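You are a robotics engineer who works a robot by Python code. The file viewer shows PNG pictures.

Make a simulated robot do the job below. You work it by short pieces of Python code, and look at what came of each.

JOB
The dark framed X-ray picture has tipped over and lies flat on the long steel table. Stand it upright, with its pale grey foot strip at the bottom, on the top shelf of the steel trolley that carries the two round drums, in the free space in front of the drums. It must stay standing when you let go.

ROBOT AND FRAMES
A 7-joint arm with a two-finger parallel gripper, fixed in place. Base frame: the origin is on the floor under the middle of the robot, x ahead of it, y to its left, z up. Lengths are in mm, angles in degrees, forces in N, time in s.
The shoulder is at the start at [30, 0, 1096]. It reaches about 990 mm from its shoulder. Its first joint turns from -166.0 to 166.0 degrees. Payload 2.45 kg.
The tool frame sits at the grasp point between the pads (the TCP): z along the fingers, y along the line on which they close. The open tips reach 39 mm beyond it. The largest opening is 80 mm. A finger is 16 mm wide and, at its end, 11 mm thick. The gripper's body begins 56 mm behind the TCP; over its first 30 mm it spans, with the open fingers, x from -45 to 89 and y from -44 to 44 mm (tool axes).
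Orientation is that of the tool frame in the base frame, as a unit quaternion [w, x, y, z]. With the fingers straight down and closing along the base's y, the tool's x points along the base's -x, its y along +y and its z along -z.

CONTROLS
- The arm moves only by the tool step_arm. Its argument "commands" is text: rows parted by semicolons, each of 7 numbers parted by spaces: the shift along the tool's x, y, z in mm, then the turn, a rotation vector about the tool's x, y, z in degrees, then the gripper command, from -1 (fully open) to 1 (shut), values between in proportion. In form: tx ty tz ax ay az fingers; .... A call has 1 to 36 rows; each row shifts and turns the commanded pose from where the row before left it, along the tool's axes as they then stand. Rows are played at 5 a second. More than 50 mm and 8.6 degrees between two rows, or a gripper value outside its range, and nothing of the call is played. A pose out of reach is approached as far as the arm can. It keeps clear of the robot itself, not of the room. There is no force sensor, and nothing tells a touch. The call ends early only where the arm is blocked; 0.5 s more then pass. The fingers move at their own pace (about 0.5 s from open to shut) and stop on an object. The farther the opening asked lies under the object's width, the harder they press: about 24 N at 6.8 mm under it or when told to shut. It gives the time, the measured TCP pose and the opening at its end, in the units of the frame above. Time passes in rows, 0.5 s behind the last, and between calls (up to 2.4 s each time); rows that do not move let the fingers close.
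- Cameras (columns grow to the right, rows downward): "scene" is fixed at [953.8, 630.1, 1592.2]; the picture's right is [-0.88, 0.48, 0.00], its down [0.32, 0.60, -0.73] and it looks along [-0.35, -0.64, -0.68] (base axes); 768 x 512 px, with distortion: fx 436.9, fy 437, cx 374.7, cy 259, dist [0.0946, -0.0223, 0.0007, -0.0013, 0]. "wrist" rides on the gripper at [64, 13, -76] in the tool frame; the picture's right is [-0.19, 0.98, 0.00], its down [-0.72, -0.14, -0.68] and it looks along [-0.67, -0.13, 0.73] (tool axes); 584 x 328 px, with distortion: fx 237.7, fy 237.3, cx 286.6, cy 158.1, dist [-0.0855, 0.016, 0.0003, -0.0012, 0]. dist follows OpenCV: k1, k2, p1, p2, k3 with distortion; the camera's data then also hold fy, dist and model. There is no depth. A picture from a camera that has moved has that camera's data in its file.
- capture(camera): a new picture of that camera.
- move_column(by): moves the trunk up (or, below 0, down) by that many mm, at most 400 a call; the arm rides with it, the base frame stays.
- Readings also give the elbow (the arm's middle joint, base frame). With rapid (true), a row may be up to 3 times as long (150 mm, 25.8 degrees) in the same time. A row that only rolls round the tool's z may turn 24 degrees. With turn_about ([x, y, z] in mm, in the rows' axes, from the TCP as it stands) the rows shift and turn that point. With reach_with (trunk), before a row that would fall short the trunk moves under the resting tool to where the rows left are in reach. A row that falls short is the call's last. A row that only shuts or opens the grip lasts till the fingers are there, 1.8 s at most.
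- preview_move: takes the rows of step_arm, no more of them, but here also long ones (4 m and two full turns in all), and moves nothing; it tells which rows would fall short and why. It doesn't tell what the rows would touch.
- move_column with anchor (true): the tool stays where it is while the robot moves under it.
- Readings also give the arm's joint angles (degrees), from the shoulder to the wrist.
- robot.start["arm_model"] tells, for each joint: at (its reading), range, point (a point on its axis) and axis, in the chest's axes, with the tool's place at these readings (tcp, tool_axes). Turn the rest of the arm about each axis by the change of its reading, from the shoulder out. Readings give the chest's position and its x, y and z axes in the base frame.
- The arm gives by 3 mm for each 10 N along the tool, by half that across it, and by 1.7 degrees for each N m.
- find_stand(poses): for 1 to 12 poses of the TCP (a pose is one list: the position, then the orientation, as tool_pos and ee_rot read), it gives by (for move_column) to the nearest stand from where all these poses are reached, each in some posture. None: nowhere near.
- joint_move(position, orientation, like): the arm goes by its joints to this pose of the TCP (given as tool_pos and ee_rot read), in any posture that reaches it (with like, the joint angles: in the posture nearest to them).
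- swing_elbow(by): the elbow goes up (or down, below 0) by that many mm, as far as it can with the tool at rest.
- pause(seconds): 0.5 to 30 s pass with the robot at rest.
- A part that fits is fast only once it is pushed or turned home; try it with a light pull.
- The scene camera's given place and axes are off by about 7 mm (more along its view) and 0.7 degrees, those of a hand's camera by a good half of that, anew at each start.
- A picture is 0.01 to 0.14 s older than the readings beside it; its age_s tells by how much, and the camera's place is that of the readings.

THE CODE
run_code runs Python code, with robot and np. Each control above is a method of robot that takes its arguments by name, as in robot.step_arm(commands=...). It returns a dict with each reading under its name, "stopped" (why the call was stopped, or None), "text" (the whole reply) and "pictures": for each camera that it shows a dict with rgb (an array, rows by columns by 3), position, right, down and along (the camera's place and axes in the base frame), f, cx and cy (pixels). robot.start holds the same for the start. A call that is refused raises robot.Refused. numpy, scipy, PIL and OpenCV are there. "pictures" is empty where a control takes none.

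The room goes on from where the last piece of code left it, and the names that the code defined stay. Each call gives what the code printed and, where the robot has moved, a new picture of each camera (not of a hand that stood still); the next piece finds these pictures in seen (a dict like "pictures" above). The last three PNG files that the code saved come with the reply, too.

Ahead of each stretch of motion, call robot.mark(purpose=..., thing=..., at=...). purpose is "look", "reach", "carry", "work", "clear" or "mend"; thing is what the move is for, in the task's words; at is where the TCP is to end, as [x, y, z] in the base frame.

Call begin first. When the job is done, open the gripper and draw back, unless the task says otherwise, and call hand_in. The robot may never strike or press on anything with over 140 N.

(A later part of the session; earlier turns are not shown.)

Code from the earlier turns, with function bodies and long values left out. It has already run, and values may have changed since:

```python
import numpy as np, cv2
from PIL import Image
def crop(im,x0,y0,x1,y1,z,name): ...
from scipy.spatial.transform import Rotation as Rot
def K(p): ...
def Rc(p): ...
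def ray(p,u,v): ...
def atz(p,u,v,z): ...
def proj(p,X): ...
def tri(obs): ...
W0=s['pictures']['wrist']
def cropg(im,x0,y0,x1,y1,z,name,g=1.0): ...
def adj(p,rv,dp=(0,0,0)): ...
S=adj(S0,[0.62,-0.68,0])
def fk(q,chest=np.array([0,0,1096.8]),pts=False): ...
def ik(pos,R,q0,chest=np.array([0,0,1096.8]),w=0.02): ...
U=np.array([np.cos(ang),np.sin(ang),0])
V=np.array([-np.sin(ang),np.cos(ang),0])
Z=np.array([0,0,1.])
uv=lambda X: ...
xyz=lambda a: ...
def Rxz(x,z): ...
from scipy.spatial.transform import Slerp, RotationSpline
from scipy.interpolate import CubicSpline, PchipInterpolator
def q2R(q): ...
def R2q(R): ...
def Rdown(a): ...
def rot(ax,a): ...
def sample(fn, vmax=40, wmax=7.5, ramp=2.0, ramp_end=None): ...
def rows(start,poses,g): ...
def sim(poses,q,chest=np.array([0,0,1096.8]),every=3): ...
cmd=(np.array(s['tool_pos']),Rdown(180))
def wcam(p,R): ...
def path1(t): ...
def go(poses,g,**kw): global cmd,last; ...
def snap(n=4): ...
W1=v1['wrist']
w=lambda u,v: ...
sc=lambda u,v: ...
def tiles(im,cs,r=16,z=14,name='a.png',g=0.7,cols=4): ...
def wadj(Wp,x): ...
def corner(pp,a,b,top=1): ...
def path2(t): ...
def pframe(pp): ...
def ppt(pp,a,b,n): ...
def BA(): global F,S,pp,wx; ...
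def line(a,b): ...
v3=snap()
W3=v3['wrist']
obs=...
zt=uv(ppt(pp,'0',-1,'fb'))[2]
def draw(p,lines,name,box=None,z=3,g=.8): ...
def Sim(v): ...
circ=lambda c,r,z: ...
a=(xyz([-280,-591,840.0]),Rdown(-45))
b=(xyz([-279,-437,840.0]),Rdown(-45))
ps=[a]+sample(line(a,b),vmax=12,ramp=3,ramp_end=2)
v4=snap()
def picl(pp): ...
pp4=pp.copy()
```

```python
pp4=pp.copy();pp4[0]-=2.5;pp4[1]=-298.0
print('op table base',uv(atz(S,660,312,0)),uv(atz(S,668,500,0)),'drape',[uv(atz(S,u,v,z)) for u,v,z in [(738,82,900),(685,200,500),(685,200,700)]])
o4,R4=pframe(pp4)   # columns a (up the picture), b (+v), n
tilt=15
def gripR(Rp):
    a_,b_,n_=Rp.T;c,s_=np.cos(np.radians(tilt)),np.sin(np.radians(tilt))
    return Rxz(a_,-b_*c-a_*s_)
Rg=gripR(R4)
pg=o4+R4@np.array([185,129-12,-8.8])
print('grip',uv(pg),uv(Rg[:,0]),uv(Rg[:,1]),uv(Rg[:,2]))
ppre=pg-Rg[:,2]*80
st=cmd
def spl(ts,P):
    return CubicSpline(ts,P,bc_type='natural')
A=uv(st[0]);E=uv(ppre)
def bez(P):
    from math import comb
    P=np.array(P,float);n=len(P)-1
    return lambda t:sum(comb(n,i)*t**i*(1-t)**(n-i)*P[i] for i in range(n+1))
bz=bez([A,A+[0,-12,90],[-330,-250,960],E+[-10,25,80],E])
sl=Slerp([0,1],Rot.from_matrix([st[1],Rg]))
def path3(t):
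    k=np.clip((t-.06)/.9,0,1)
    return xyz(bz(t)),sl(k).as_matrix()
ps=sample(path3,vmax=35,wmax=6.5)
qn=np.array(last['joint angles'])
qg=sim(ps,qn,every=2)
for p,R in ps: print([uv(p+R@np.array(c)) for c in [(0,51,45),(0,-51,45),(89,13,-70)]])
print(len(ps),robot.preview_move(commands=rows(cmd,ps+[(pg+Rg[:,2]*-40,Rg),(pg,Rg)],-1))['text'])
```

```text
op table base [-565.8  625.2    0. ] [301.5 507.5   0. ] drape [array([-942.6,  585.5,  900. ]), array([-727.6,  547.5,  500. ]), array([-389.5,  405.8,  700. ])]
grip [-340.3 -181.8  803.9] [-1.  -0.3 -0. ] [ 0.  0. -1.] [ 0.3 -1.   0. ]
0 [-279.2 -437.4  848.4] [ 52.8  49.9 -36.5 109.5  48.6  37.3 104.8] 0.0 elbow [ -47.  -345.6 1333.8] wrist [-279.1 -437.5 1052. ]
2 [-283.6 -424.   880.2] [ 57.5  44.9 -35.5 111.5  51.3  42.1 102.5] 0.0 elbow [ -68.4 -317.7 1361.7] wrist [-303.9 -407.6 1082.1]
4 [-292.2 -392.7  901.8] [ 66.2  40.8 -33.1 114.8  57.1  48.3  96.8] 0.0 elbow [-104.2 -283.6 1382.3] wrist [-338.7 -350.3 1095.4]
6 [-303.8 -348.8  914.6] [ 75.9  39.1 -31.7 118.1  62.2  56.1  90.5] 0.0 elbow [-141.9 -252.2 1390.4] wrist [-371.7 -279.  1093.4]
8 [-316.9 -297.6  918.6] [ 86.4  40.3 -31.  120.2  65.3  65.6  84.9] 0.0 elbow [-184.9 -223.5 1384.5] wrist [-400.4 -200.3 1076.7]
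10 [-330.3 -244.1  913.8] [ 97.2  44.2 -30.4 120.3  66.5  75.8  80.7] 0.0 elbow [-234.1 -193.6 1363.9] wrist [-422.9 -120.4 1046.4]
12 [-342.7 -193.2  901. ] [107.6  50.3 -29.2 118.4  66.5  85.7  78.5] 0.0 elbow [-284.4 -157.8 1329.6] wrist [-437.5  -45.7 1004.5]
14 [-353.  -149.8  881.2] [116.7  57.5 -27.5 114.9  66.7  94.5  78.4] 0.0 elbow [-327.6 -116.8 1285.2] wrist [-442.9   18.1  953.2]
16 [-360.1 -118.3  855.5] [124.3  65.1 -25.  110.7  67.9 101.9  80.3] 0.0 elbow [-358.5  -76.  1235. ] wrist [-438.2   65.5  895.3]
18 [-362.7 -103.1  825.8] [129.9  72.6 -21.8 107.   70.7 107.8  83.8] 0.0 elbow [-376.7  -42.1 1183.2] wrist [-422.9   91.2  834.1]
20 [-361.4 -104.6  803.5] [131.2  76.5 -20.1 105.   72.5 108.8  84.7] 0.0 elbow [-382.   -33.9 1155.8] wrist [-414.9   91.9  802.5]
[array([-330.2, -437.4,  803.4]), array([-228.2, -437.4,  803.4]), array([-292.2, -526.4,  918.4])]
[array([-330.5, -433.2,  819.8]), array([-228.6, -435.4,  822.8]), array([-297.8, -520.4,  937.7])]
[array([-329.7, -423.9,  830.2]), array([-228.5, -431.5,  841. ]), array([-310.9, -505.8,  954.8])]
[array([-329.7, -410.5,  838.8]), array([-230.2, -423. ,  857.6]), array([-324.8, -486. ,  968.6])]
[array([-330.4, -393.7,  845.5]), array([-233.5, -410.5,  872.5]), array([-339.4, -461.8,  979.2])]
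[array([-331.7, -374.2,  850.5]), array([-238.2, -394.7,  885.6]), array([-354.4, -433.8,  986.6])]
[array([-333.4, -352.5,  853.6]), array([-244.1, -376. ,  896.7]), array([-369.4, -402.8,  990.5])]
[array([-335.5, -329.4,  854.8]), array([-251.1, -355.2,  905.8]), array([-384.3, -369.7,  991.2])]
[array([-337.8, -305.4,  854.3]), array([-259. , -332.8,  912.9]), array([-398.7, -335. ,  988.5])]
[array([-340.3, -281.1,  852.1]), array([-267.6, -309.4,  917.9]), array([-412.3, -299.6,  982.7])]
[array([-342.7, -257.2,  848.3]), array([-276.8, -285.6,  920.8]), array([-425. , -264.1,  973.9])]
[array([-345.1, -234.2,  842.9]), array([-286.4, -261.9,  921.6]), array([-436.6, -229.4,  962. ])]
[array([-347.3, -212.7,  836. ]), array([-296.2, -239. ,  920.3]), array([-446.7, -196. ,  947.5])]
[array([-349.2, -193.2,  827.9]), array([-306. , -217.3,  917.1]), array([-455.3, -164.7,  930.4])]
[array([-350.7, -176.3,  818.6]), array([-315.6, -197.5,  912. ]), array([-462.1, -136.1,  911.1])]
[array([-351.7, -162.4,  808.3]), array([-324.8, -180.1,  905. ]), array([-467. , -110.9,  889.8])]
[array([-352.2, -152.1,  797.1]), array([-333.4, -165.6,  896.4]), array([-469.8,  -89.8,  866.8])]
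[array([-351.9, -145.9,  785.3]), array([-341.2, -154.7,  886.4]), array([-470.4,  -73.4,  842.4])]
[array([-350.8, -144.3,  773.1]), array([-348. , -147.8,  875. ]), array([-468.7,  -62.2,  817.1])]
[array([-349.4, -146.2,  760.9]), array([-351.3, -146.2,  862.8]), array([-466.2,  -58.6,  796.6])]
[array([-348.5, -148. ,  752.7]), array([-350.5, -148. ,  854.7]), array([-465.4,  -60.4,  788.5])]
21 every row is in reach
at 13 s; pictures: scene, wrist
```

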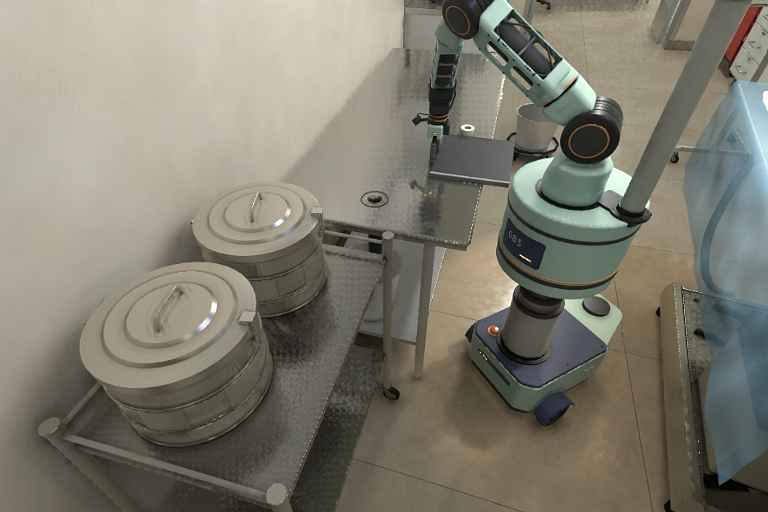

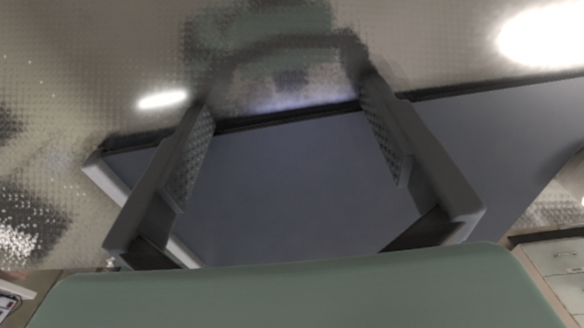

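```python
ppre=pg-Rg[:,2]*84;E=uv(ppre)
bz=bez([A,A+[0,-35,110],[-330,-230,965],E+[-10,30,85],E])
ps3=sample(path3,vmax=35,wmax=6.5)
n=len(ps3);gs3=np.interp(np.arange(n),[0,3,10],[-1,-1,0.0])
for (p,R),g in list(zip(ps3,gs3))[::1]: print(round(g,2),uv(p+R@np.array((0,(1-g)*20+11,48))),end='; ')
print()
qg=sim(ps3+[(pg,Rg)],qn,every=50)
# picture in the tool frame
loc=np.array([Rg.T@(ppt(pp4,*c)-pg) for c in [('0',1,'fb'),('0',-1,'fb'),('H',-1,'pt'),('H',1,'pt')]])
Rrel=Rg.T@R4
Rpf=np.array([Z,-U,V]).T
Rf=Rpf@Rrel.T
def carryR(roll,yaw): # fraction of roll and yaw
    full=Rot.from_matrix(rot(Z,-90)@Rf@Rg.T).as_rotvec()
    return rot(Z,90*yaw)@Rot.from_rotvec(full*roll).as_matrix()@Rg
G=uv(pg)
cb=bez([G,G+[0,0,170],[-330,-380,1120],[50,-520,1100],[400,-520,1090],[450,-520,1020]])
def path4(t):
    return xyz(cb(t)),carryR(np.clip((t-.04)/.5,0,1),np.clip((t-.1)/.75,0,1))
ps4=sample(path4,vmax=35,wmax=5)
q=qg
for i,(p,R) in enumerate(ps4):
    q,e=ik(p,R,q);P=fk(q,pts=True)[2];C=np.array([uv(p+R@l) for l in loc])
    if i%2==0:print(i,uv(p),q,round(e,1),'wr',uv(P[5]),'el',uv(P[3]),'foot',C[0],C[1])
```

```text
-1.0 [-330.1 -439.1  800.2]; -1.0 [-330.6 -438.8  820.3]; -1.0 [-329.5 -431.5  833.2]; -1.0 [-329.2 -418.8  843.6]; -0.86 [-327.  -402.1  852.3]; -0.71 [-325.5 -382.2  859.2]; -0.57 [-324.9 -359.7  864.2]; -0.43 [-324.9 -335.6  867.6]; -0.29 [-325.6 -310.6  869.3]; -0.14 [-326.9 -285.4  869.6]; 0.0 [-328.7 -260.6  868.4]; 0.0 [-332.5 -236.   863.6]; 0.0 [-336.3 -213.2  857.3]; 0.0 [-339.9 -192.6  849.5]; 0.0 [-343.2 -175.   840.4]; 0.0 [-346.  -160.6  830.1]; 0.0 [-348.2 -150.2  818.8]; 0.0 [-349.7 -144.   806.7]; 0.0 [-350.4 -142.5  793.9]; 0.0 [-350.  -144.8  780.8]; 0.0 [-349.2 -147.   772.7]; 
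0 [-279.1 -439.1  848.2] [ 52.7  50.1 -36.5 109.3  48.5  37.5 105. ] 0.0 elbow [ -46.7 -346.2 1333. ] wrist [-279.1 -439.1 1051.8]
21 [-340.3 -181.8  803.9] [124.7  74.9 -15.7 110.6  79.3 104.4  83.6] 0.0 elbow [-375.9  -82.3 1166.2] wrist [-393.9   14.7  802.9]
0 [-340.3 -182.   812.5] [124.5  73.7 -15.9 111.5  79.1 104.5  83.9] 0.0 wr [-393.9   14.5  811.5] el [-374.2  -82.9 1174.7] foot [-155.3 -169.2  808. ] [-154.2 -427.2  808. ]
2 [-338.8 -190.1  860. ] [123.   66.2 -16.8 117.1  79.  103.6  81.1] 0.0 wr [-392.2    6.3  863.7] el [-359.3  -90.2 1226.1] foot [-154.9 -177.4  839.2] [-153.9 -435.3  839.1]
4 [-333.6 -205.5  899.1] [120.4  59.2 -17.4 120.9  78.4 101.3  75.3] 0.0 wr [-393.3  -11.2  911.3] el [-337.8 -102.  1272.4] foot [-156.  -186.   849.1] [-145.2 -443.7  849. ]
6 [-324.4 -224.3  931.5] [117.3  53.3 -17.5 122.4  75.9  99.4  71.1] 0.0 wr [-399.9  -36.2  950.9] el [-314.1 -115.3 1308.9] foot [-158.4 -189.3  856.4] [-123.2 -444.9  856.2]
8 [-309.9 -246.7  961. ] [114.   47.8 -17.  124.   74.1  97.2  66.7] 0.0 wr [-399.5  -65.8  987.3] el [-287.4 -126.9 1341.5] foot [-160.1 -199.   862.3] [-101.  -450.1  862.1]
10 [-289.4 -271.6  987.3] [110.5  42.5 -15.9 125.7  72.9  94.8  62. ] 0.0 wr [-391.8  -98.6 1020. ] el [-258.6 -136.3 1370.1] foot [-159.8 -215.   867.2] [ -77.2 -459.4  866.9]
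12 [-262.7 -298.  1010.4] [106.9  37.6 -14.2 127.7  72.5  92.1  57. ] 0.0 wr [-376.3 -133.4 1048.7] el [-228.7 -143.5 1394.9] foot [-156.2 -237.1  871.2] [ -50.9 -472.6  871. ]
14 [-229.8 -325.1 1030.1] [103.   33.1 -11.9 129.9  72.9  89.1  51.6] 0.0 wr [-353.3 -169.1 1073.3] el [-198.5 -148.4 1415.8] foot [-148.  -264.9  874.9] [ -20.9 -489.4  874.7]
16 [-190.8 -352.1 1046.6] [ 98.9  29.   -9.1 132.1  74.2  85.8  45.8] 0.0 wr [-323.2 -204.7 1093.6] el [-169.  -151.7 1433. ] foot [-134.2 -297.8  878.4] [  13.5 -509.3  878.2]
18 [-146.2 -378.2 1059.8] [ 94.5  25.4  -5.8 134.2  76.6  82.4  39.5] 0.0 wr [-286.6 -239.5 1109.8] el [-141.1 -154.2 1446.4] foot [-114.  -335.   882.2] [  53.  -531.6  882.1]
20 [ -96.6 -403.  1069.9] [ 89.8  22.7  -1.9 136.   80.1  78.8  32.7] 0.0 wr [-244.4 -272.9 1121.8] el [-115.7 -156.9 1456.1] foot [ -86.8 -375.7  886.6] [  98.  -555.6  886.5]
22 [ -42.9 -426.  1077.1] [ 84.6  20.8   2.2 137.2  84.5  75.1  25.3] 0.0 wr [-197.6 -304.5 1129.8] el [ -93.4 -161.4 1462.1] foot [ -52.3 -418.6  891.9] [ 148.7 -580.3  891.9]
24 [  19.4 -448.5 1081.9] [ 78.7  20.5   6.9 136.5  88.2  71.8  24. ] 0.0 wr [-145.8 -341.9 1134.6] el [ -74.3 -172.4 1463.2] foot [   5.  -448.8  896.9] [ 221.7 -588.8  896.9]
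26 [  85.6 -468.5 1083.7] [ 72.5  21.7  11.5 134.2  91.   68.4  25.3] 0.0 wr [ -90.  -380.  1136.4] el [ -57.7 -189.6 1459.6] foot [  71.3 -470.3  898.7] [ 301.7 -586.4  898.7]
28 [ 152.8 -485.1 1082.6] [ 66.3  24.2  15.6 130.4  92.8  64.9  26.7] 0.0 wr [ -31.3 -415.9 1135.3] el [ -41.9 -211.8 1451.6] foot [ 138.7 -488.4  897.6] [ 380.2 -579.2  897.6]
30 [ 220.5 -498.5 1078.7] [ 60.1  27.8  19.1 125.1  93.1  61.5  28.5] 0.0 wr [  29.9 -450.1 1131.5] el [ -24.4 -238.9 1438.4] foot [ 206.9 -503.4  893.7] [ 456.9 -566.9  893.7]
32 [ 288.6 -508.8 1071.7] [ 53.9  32.6  21.6 118.3  91.2  58.6  31.2] 0.0 wr [  93.6 -483.3 1124.5] el [  -3.  -269.6 1419. ] foot [ 275.6 -515.3  886.7] [ 531.4 -548.8  886.7]
34 [ 356.4 -516.  1060.3] [ 47.3  38.5  23.  109.7  86.9  57.   35.2] 0.0 wr [ 159.8 -516.  1113.1] el [  25.1 -302.  1392.1] foot [ 344.4 -524.1  875.3] [ 602.4 -524.1  875.3]
36 [ 422.3 -519.6 1040.2] [ 41.3  43.5  24.8 104.8  91.   51.4  33.8] 0.0 wr [ 225.7 -519.7 1092.9] el [  57.  -324.2 1366.9] foot [ 410.4 -527.7  855.2] [ 668.3 -527.7  855.2]
38 [ 450. -520. 1020.] [ 38.7  46.9  25.3 102.4  93.1  49.3  31.8] 0.0 wr [ 253.4 -520.  1072.8] el [  72.7 -337.7 1348.2] foot [ 438.  -528.1  835. ] [ 696.  -528.1  835. ]
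at 13 s; pictures: none, as the robot has not moved
```

```python
print(robot.preview_move(commands=rows(cmd,ps3,gs3))['text'])
robot.mark(purpose='reach',thing='X-ray picture',at=pg.tolist())
go(ps3,gs3)
v5=snap()
edge=[([xyz([160,-250,799.4]),xyz([-1000,-254,799.4])],(0,255,0))]
draw(Sim(v5),picl(pp4),'a.png',(400,90,600,220),7)
draw(wadj(v5['wrist'],wx),picl(pp4)+edge,'b.png',(0,0,584,300),3)
```

```text
every row is in reach
stopped None t 17.1 uvz [-364.  -100.7  803.3] err [-1.6  0.  -0.2] roterr(tool) [-0.04, -0.29, 0.0] w 40.0 q [136.7, 74.7, -14.5, 104.5, 68.6, 103.8, 87.0] chest [0.2, -0.8, 1095.1] elbow [-379.3    0.1 1164.3]
at 17 s; pictures: scene, wrist, a.png, b.png
```

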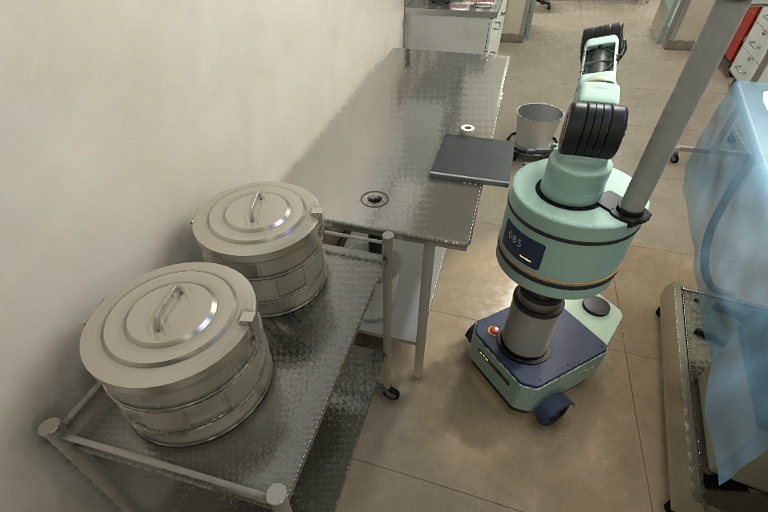

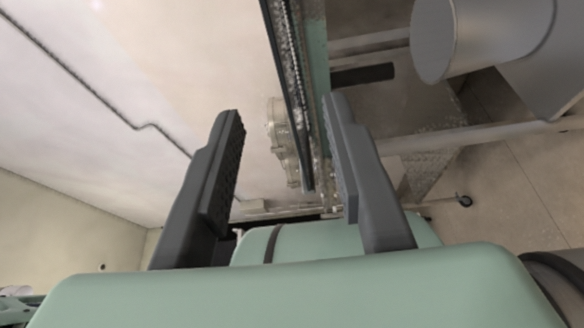

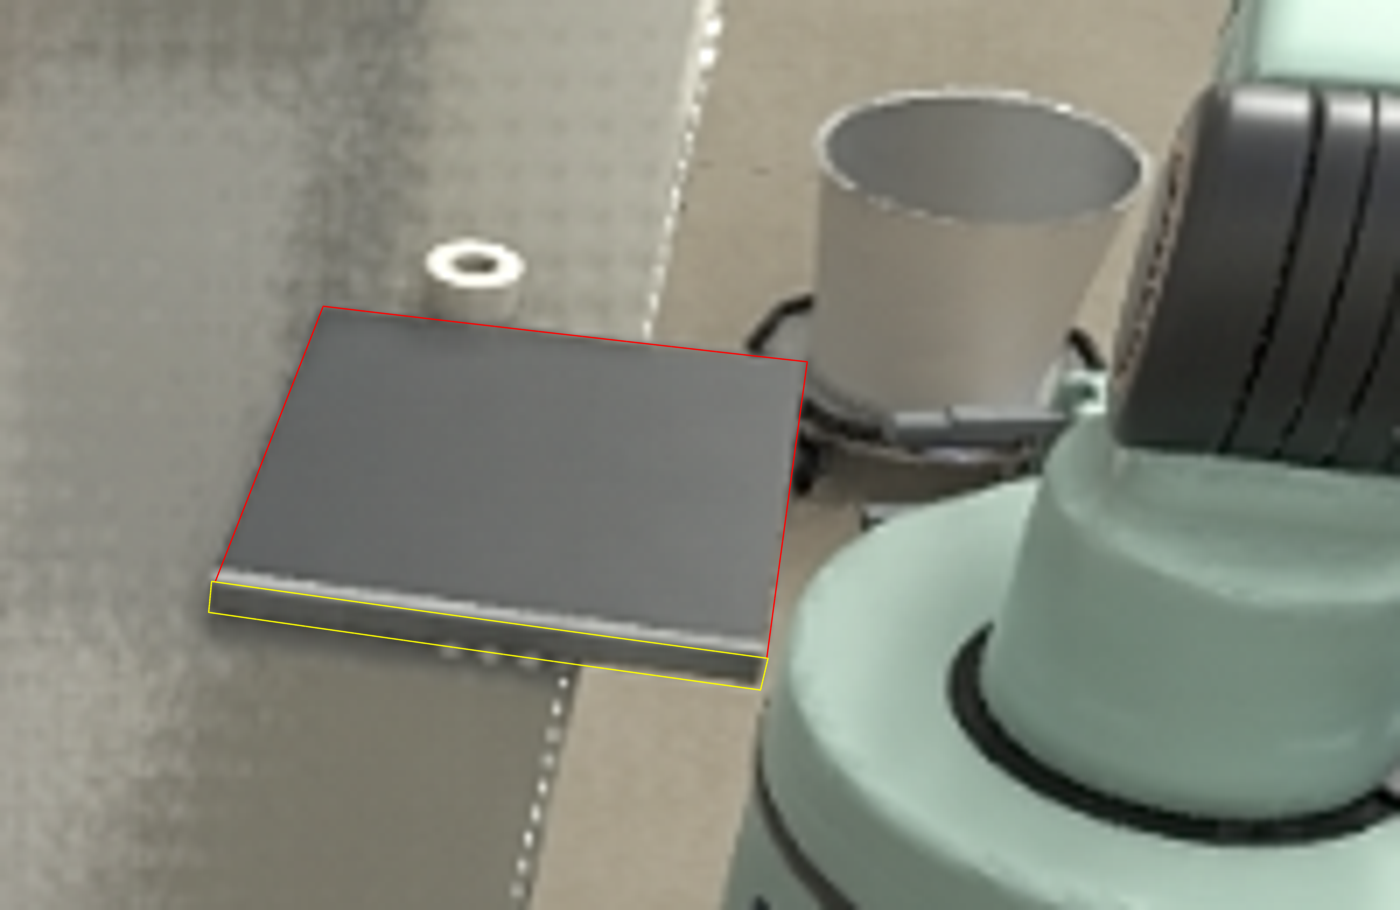

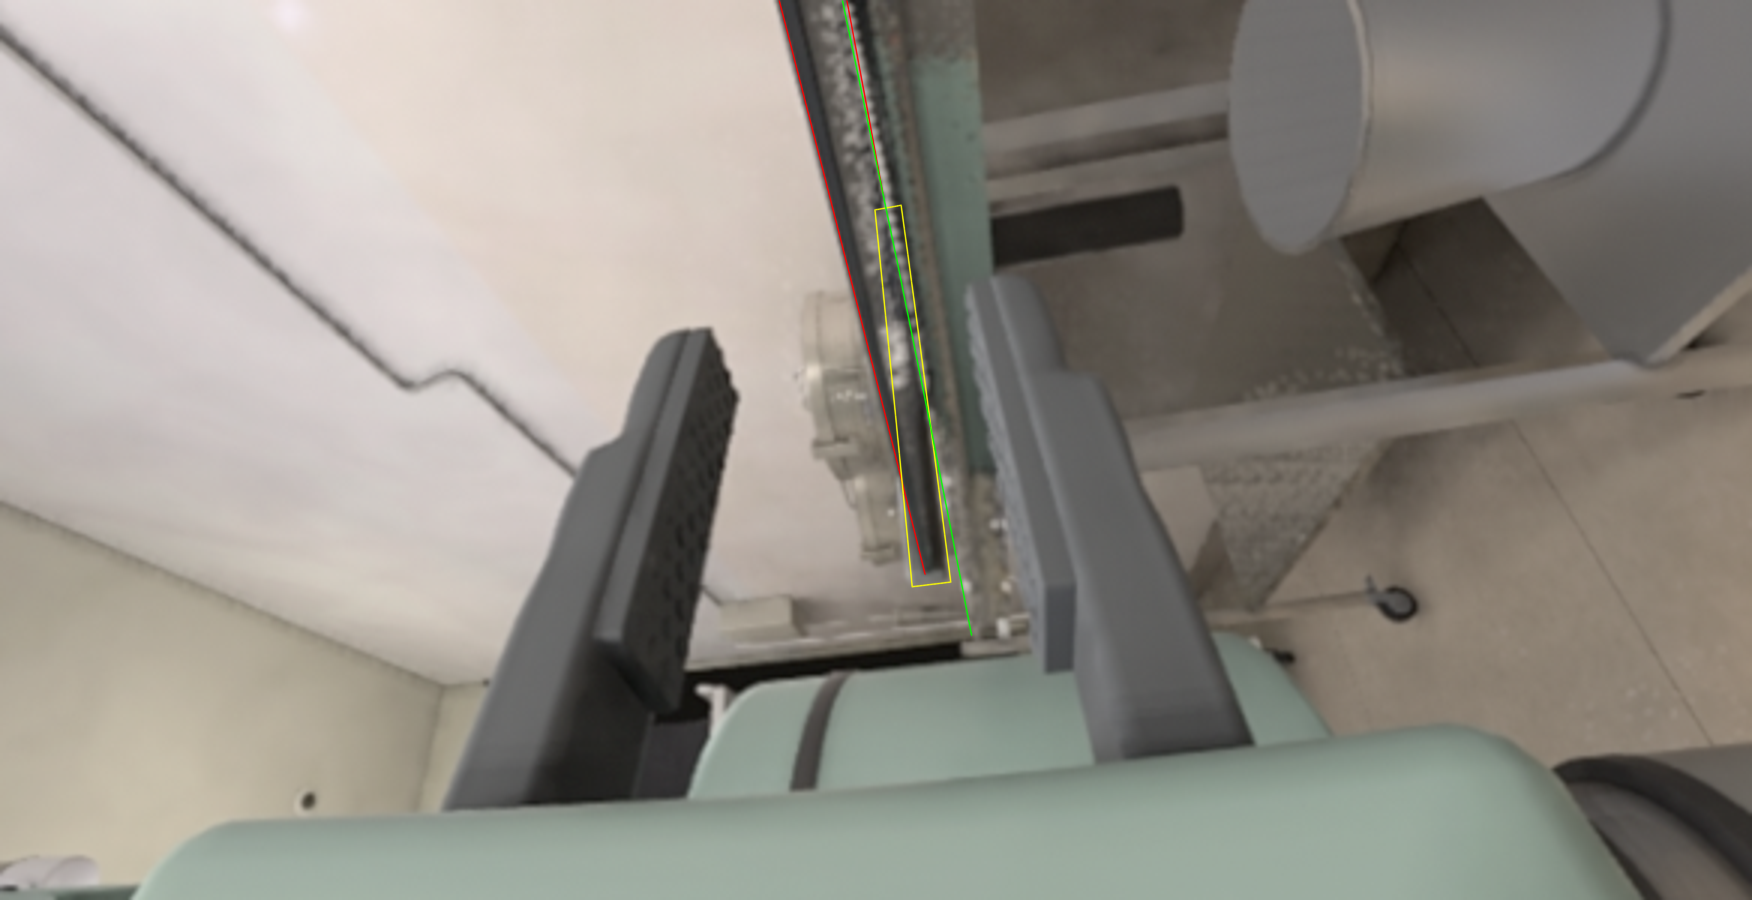

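```python
def intool(v,u_,v_,axis,val):
    p=wadj(v['wrist'],wx);d=v['R'].T@ray(p,u_,v_);o=v['R'].T@(p['position']-v['pos']);return o+d*(val-o[axis])/d[axis]
for v,pts in ((v3,[(204.5,102.7),(360,75.7),(164.5,189),(404.5,157)]),(v5,[(236.2,108.8),(322.5,94.7),(206.5,213),(347.5,195)])):
    print([intool(v,*q,0,8) for q in pts])
p=wadj(v5['wrist'],wx)
# near edge of the panel: intersect with plane v=-169
for u_,v_ in [(776/3-.5,0),(796/3-.5,0),(849/3-.5,290/3-.5)]:
    d=ray(p,u_,v_);o=p['position'];X=o+d*(-169-o@V)/(d@V);print(uv(X),'model top z',np.interp(-X@U,[166,473],[uv(ppt(pp4,'h',1,'pt'))[2],uv(ppt(pp4,'H',1,'pt'))[2]]))
tiles(v5['wrist']['rgb'],[(268,16),(283,95),(308,183)],cols=3,g=.6)
print([uv(pg+Rg@np.array(c)) for c in [(8,0,47),(-8,0,47),(8,0,-15),(-8,0,-15),(89,13,-56)]])
```

```text
[array([  8. , -39.8,  38.8]), array([ 8. , 42. , 38.4]), array([  8. , -38.9, -21.2]), array([  8. ,  41.7, -21.2])]
[array([  8. , -21.5,  28.4]), array([ 8. , 20.8, 28. ]), array([  8. , -21.4, -32.2]), array([  8. ,  21. , -31.5])]
[-394.6 -169.   805.2] model top z 804.7800879790534
[-393.9 -169.   802.1] model top z 804.7939028607885
[-331.  -169.   806.9] model top z 806.0082474429487
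[array([-335.7, -229.2,  804. ]), array([-320.3, -225. ,  804.3]), array([-352. , -169.4,  803.7]), array([-336.6, -165.2,  804. ]), array([-440.7, -151.1,  788.9])]
at 17 s; pictures: a.png
```

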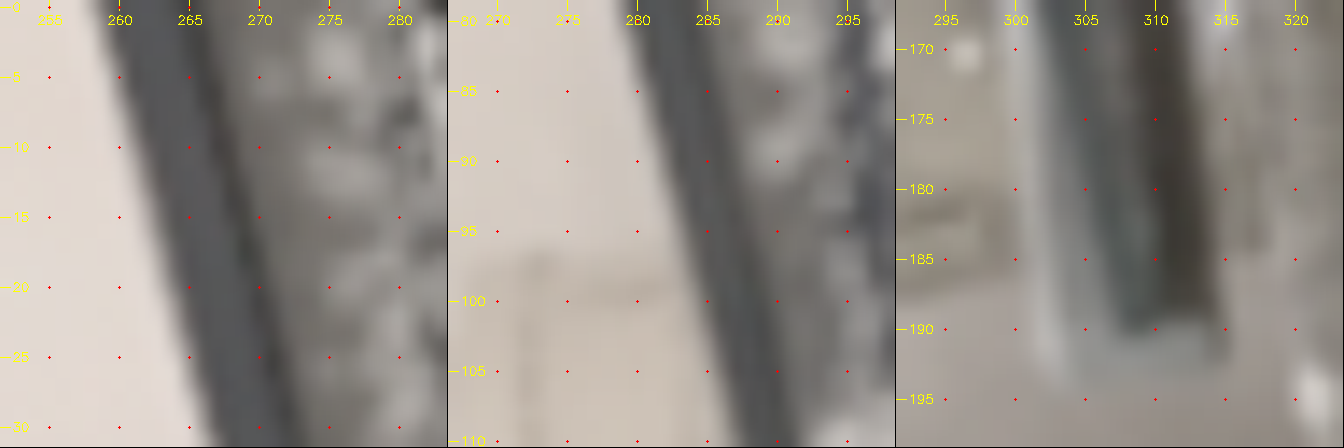

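```python
pg=pg+Rg[:,2]*17+Z*0.8
print(uv(pg))
ps=sample(line(cmd,(pg,Rg)),vmax=22,ramp=1.5,ramp_end=2.5)
robot.mark(purpose='reach',thing='X-ray picture',at=pg.tolist())
go(ps+[(pg,Rg)],[0.0]*len(ps)+[1])
v6=snap()
draw(Sim(v6),picl(pp4),'a.png',(400,90,600,220),7)
draw(wadj(v6['wrist'],wx),picl(pp4)+edge,'b.png',(0,0,584,300),3)
```

```text
[-335.9 -198.2  804.8]
stopped None t 19.6 uvz [-337.  -197.6  805.9] err [-1.1  0.6  1.1] roterr(tool) [-0.04, -0.29, 0.0] w 4.1 q [129.2, 73.0, -8.8, 111.6, 77.0, 97.5, 84.9] chest [0.3, -0.8, 1095.1] elbow [-376.5  -55.  1174.7]
at 20 s; pictures: scene, wrist, a.png, b.png
```

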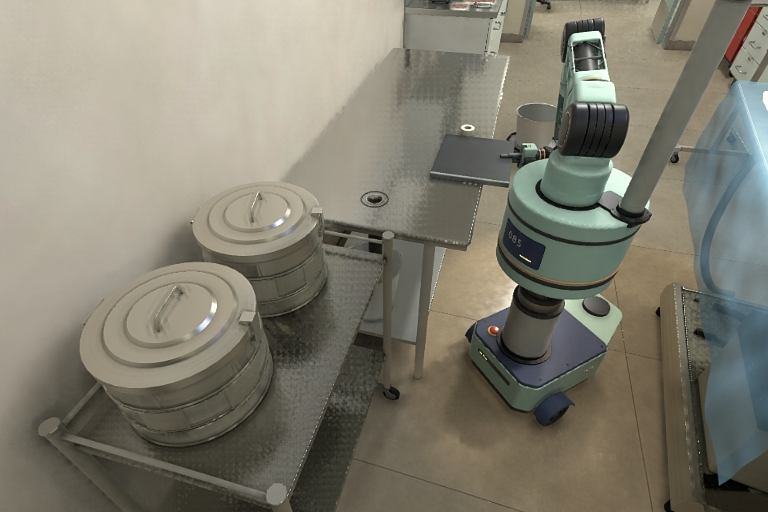

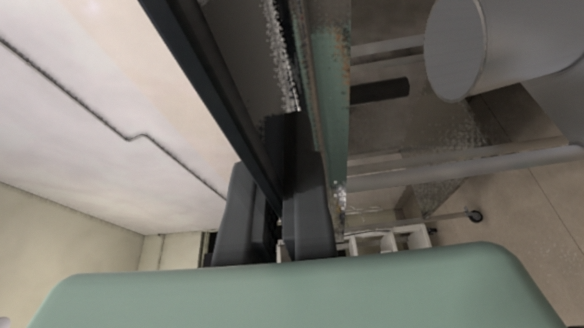

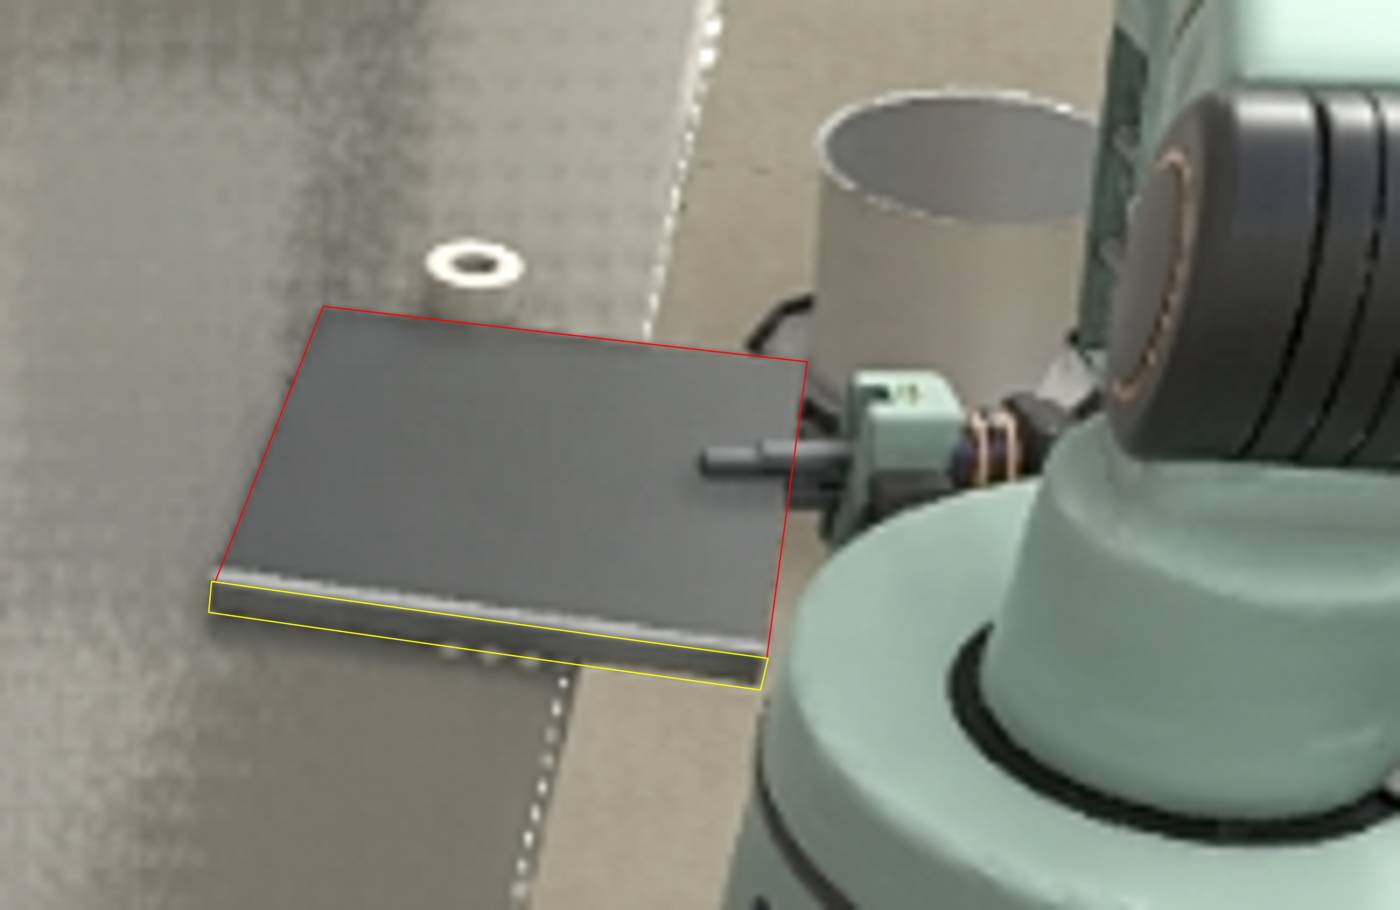

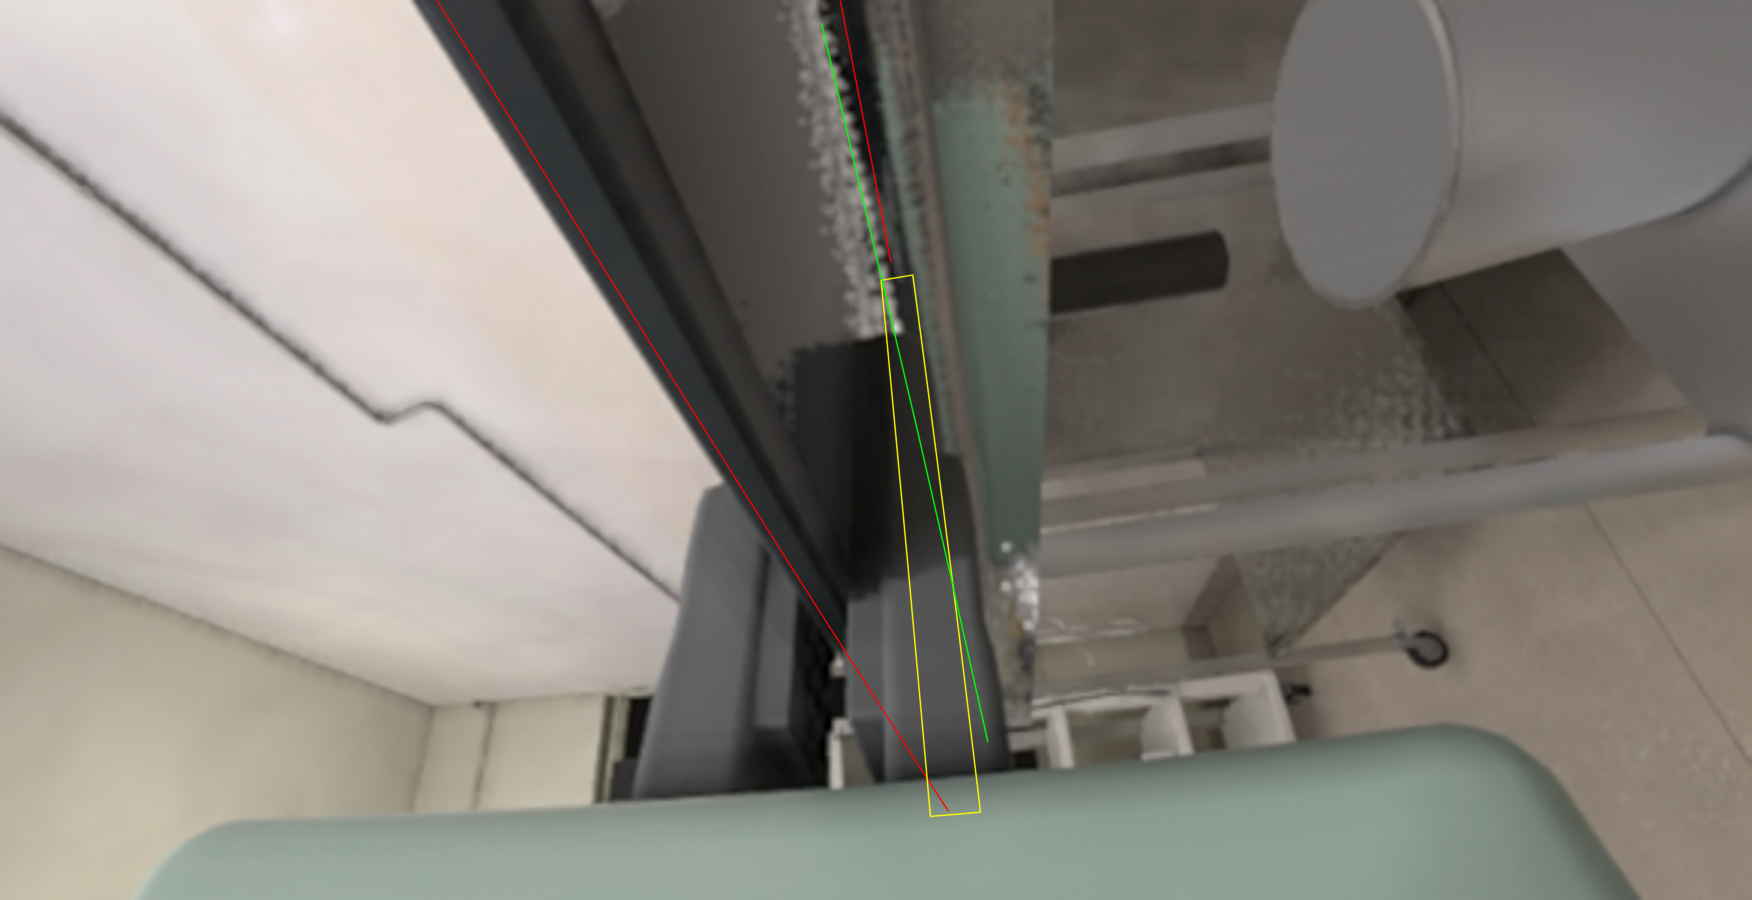

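```python
Pg,Rgm=v6['pos'],v6['R']
pp6=pp4.copy();pp6[2]+=0.8
keys=[(a_,b_,n_) for a_ in '0hH' for b_ in (-1,1) for n_ in ('ft','fb','pt')]
LOC={c:Rgm.T@(ppt(pp6,*c)-Pg) for c in keys}
def held(p,R):
    f=lambda c:p+R@LOC[c]
    return [([f(c) for c in [('h',-1,'pt'),('H',-1,'pt'),('H',1,'pt'),('h',1,'pt')]],(255,0,0)),([f(c) for c in [('0',-1,'ft'),('0',1,'ft'),('0',1,'fb'),('0',-1,'fb'),('0',-1,'ft')]],(255,255,0))]
G=uv(pg)
bz=bez([G,G+[5,0,15],G+[8,-6,55]])
ps=sample(lambda t:(xyz(bz(t)),Rg),vmax=14,ramp=2.5,ramp_end=1.5)
robot.mark(purpose='carry',thing='X-ray picture',at=xyz([470,-530,915]).tolist())
go(ps,1)
v7=snap()
draw(Sim(v7),held(v7['pos'],v7['R']),'a.png',(400,80,600,210),7)
draw(wadj(v7['wrist'],wx),held(v7['pos'],v7['R']),'b.png',(0,0,584,300),3,g=.6)
```

```text
stopped None t 21.2 uvz [-328.4 -204.2  857.9] err [-0.5 -0.1 -1.9] roterr(tool) [-0.08, -0.22, -0.07] w 4.1 q [128.7, 65.1, -8.6, 118.2, 76.8, 97.1, 86.3] chest [0.3, -0.8, 1095.4] elbow [-361.9  -58.  1232.9]
at 21 s; pictures: scene, wrist, a.png, b.png
```

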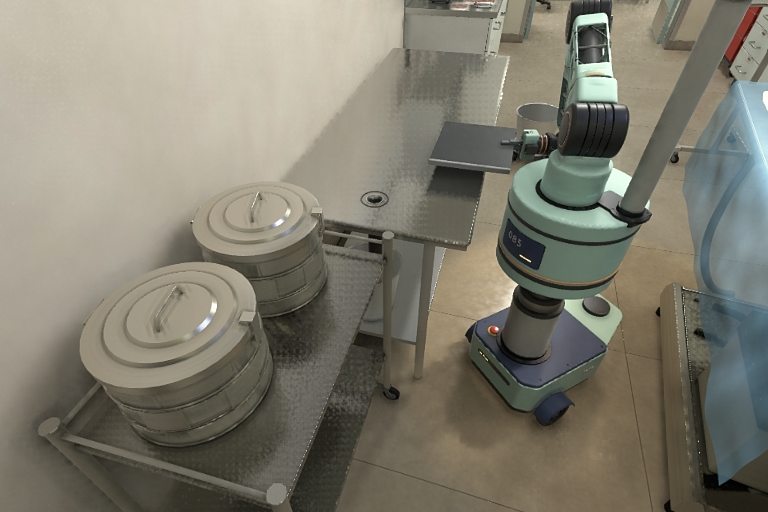

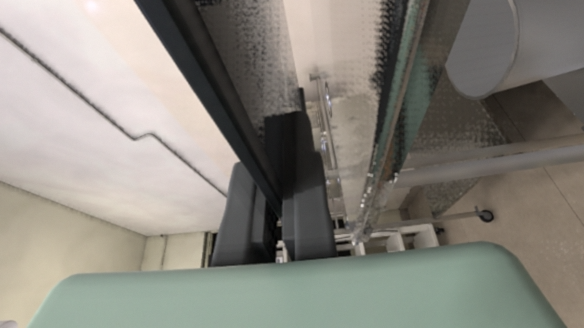

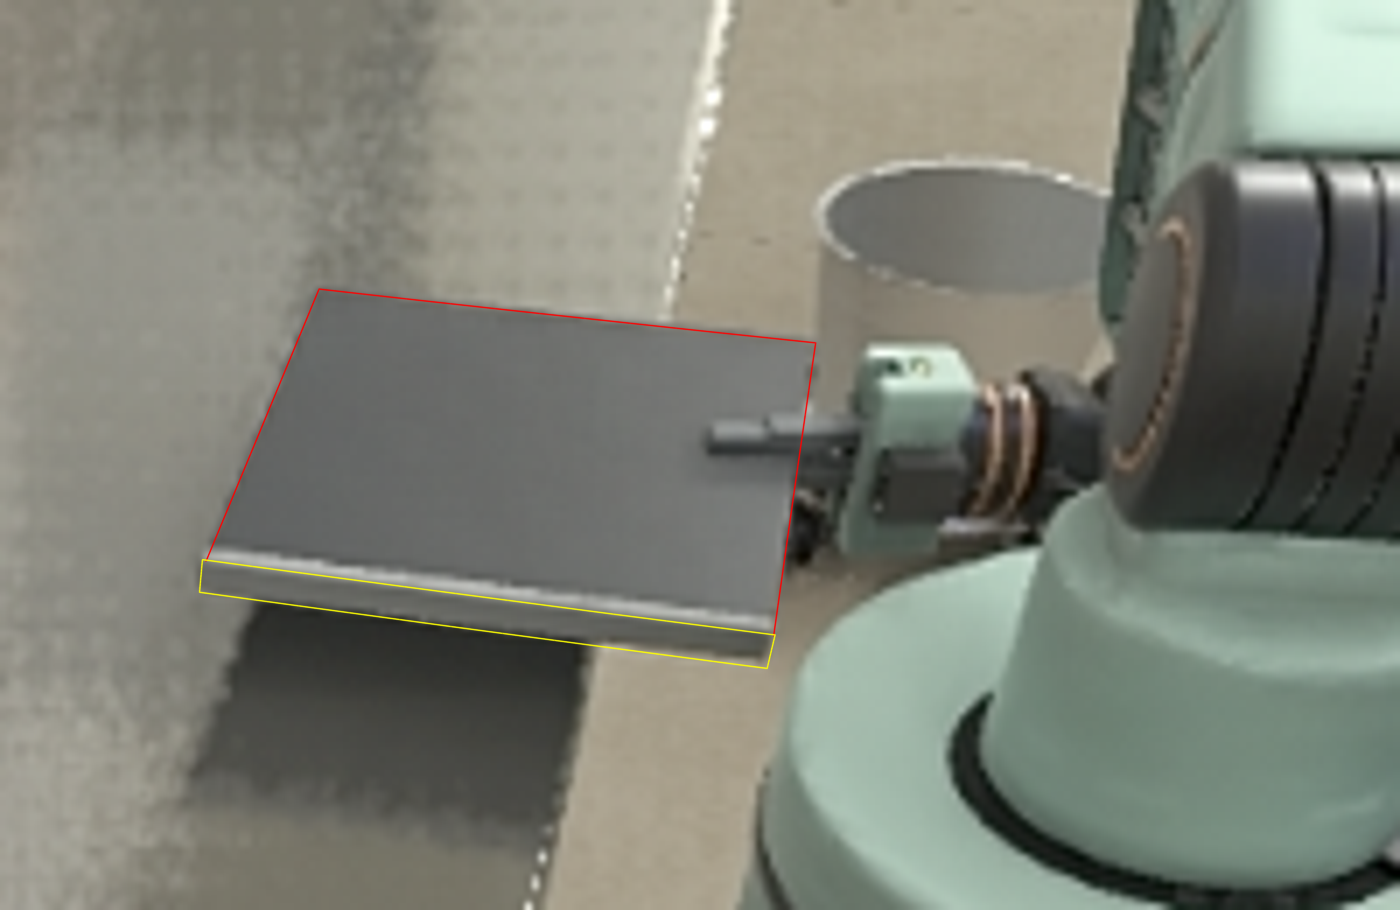

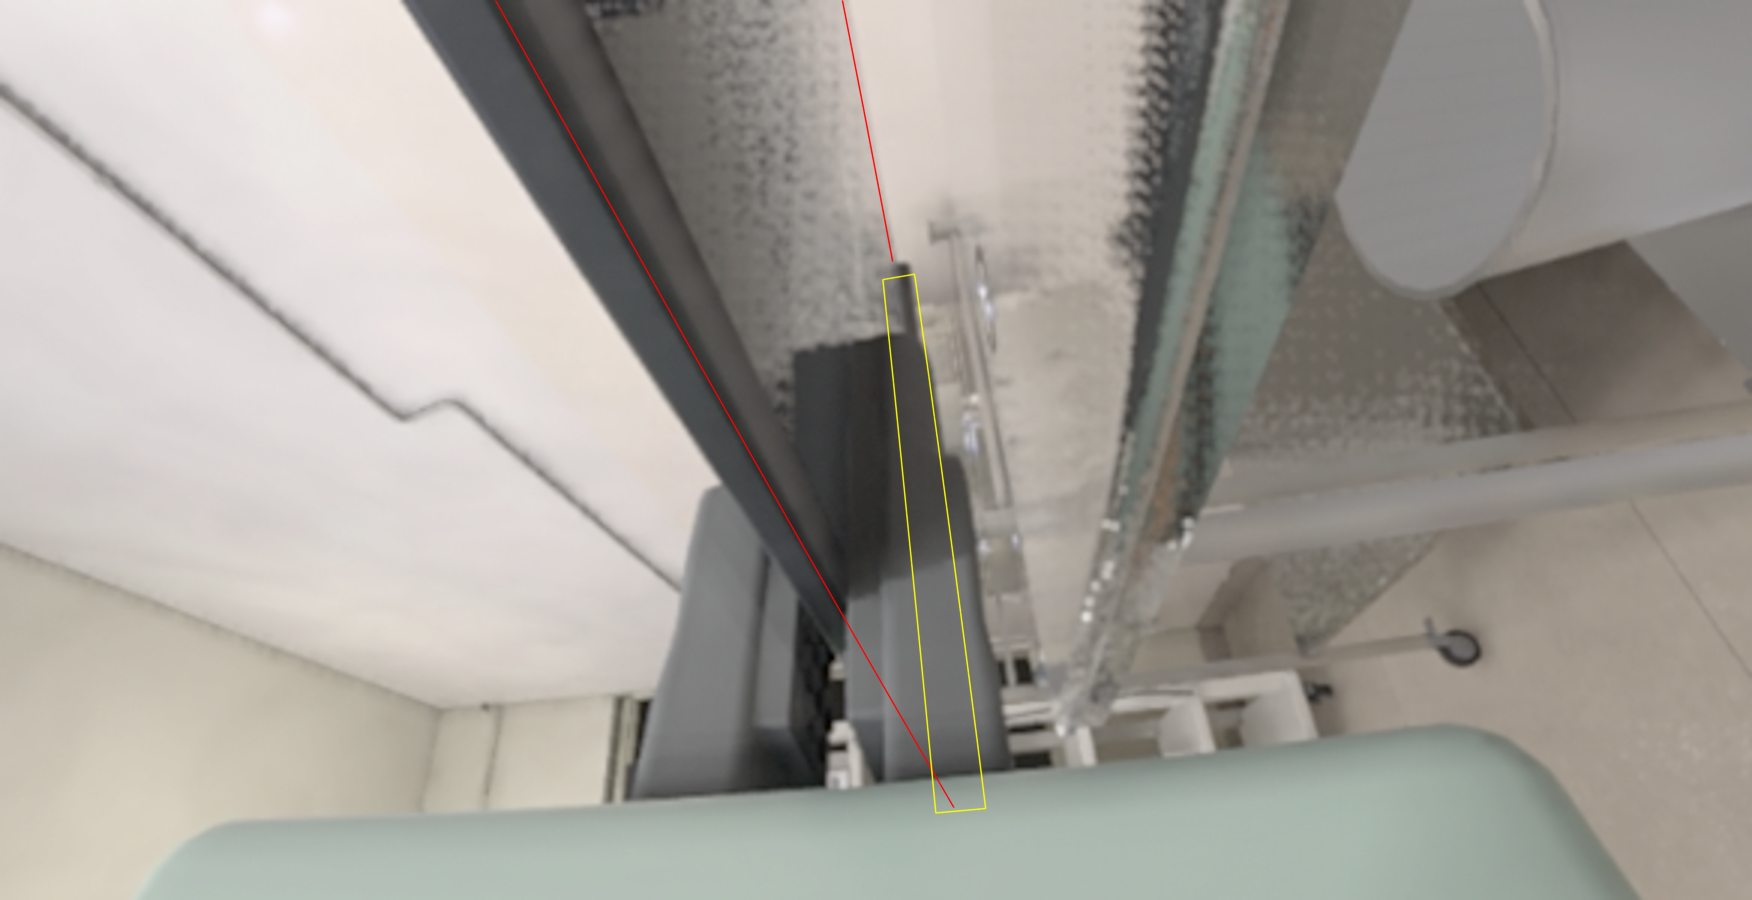

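```python
sc7=v7['scene']['rgb']
cropg(sc7,185,175,405,335,7,'a.png',0.7)
cropg(sc7,180,290,380,512,6,'b.png',0.65)
cropg(W0['rgb'],190,0,584,260,4,'c.png',0.7)
```

```text
at 21 s; pictures: a.png, b.png, c.png
```

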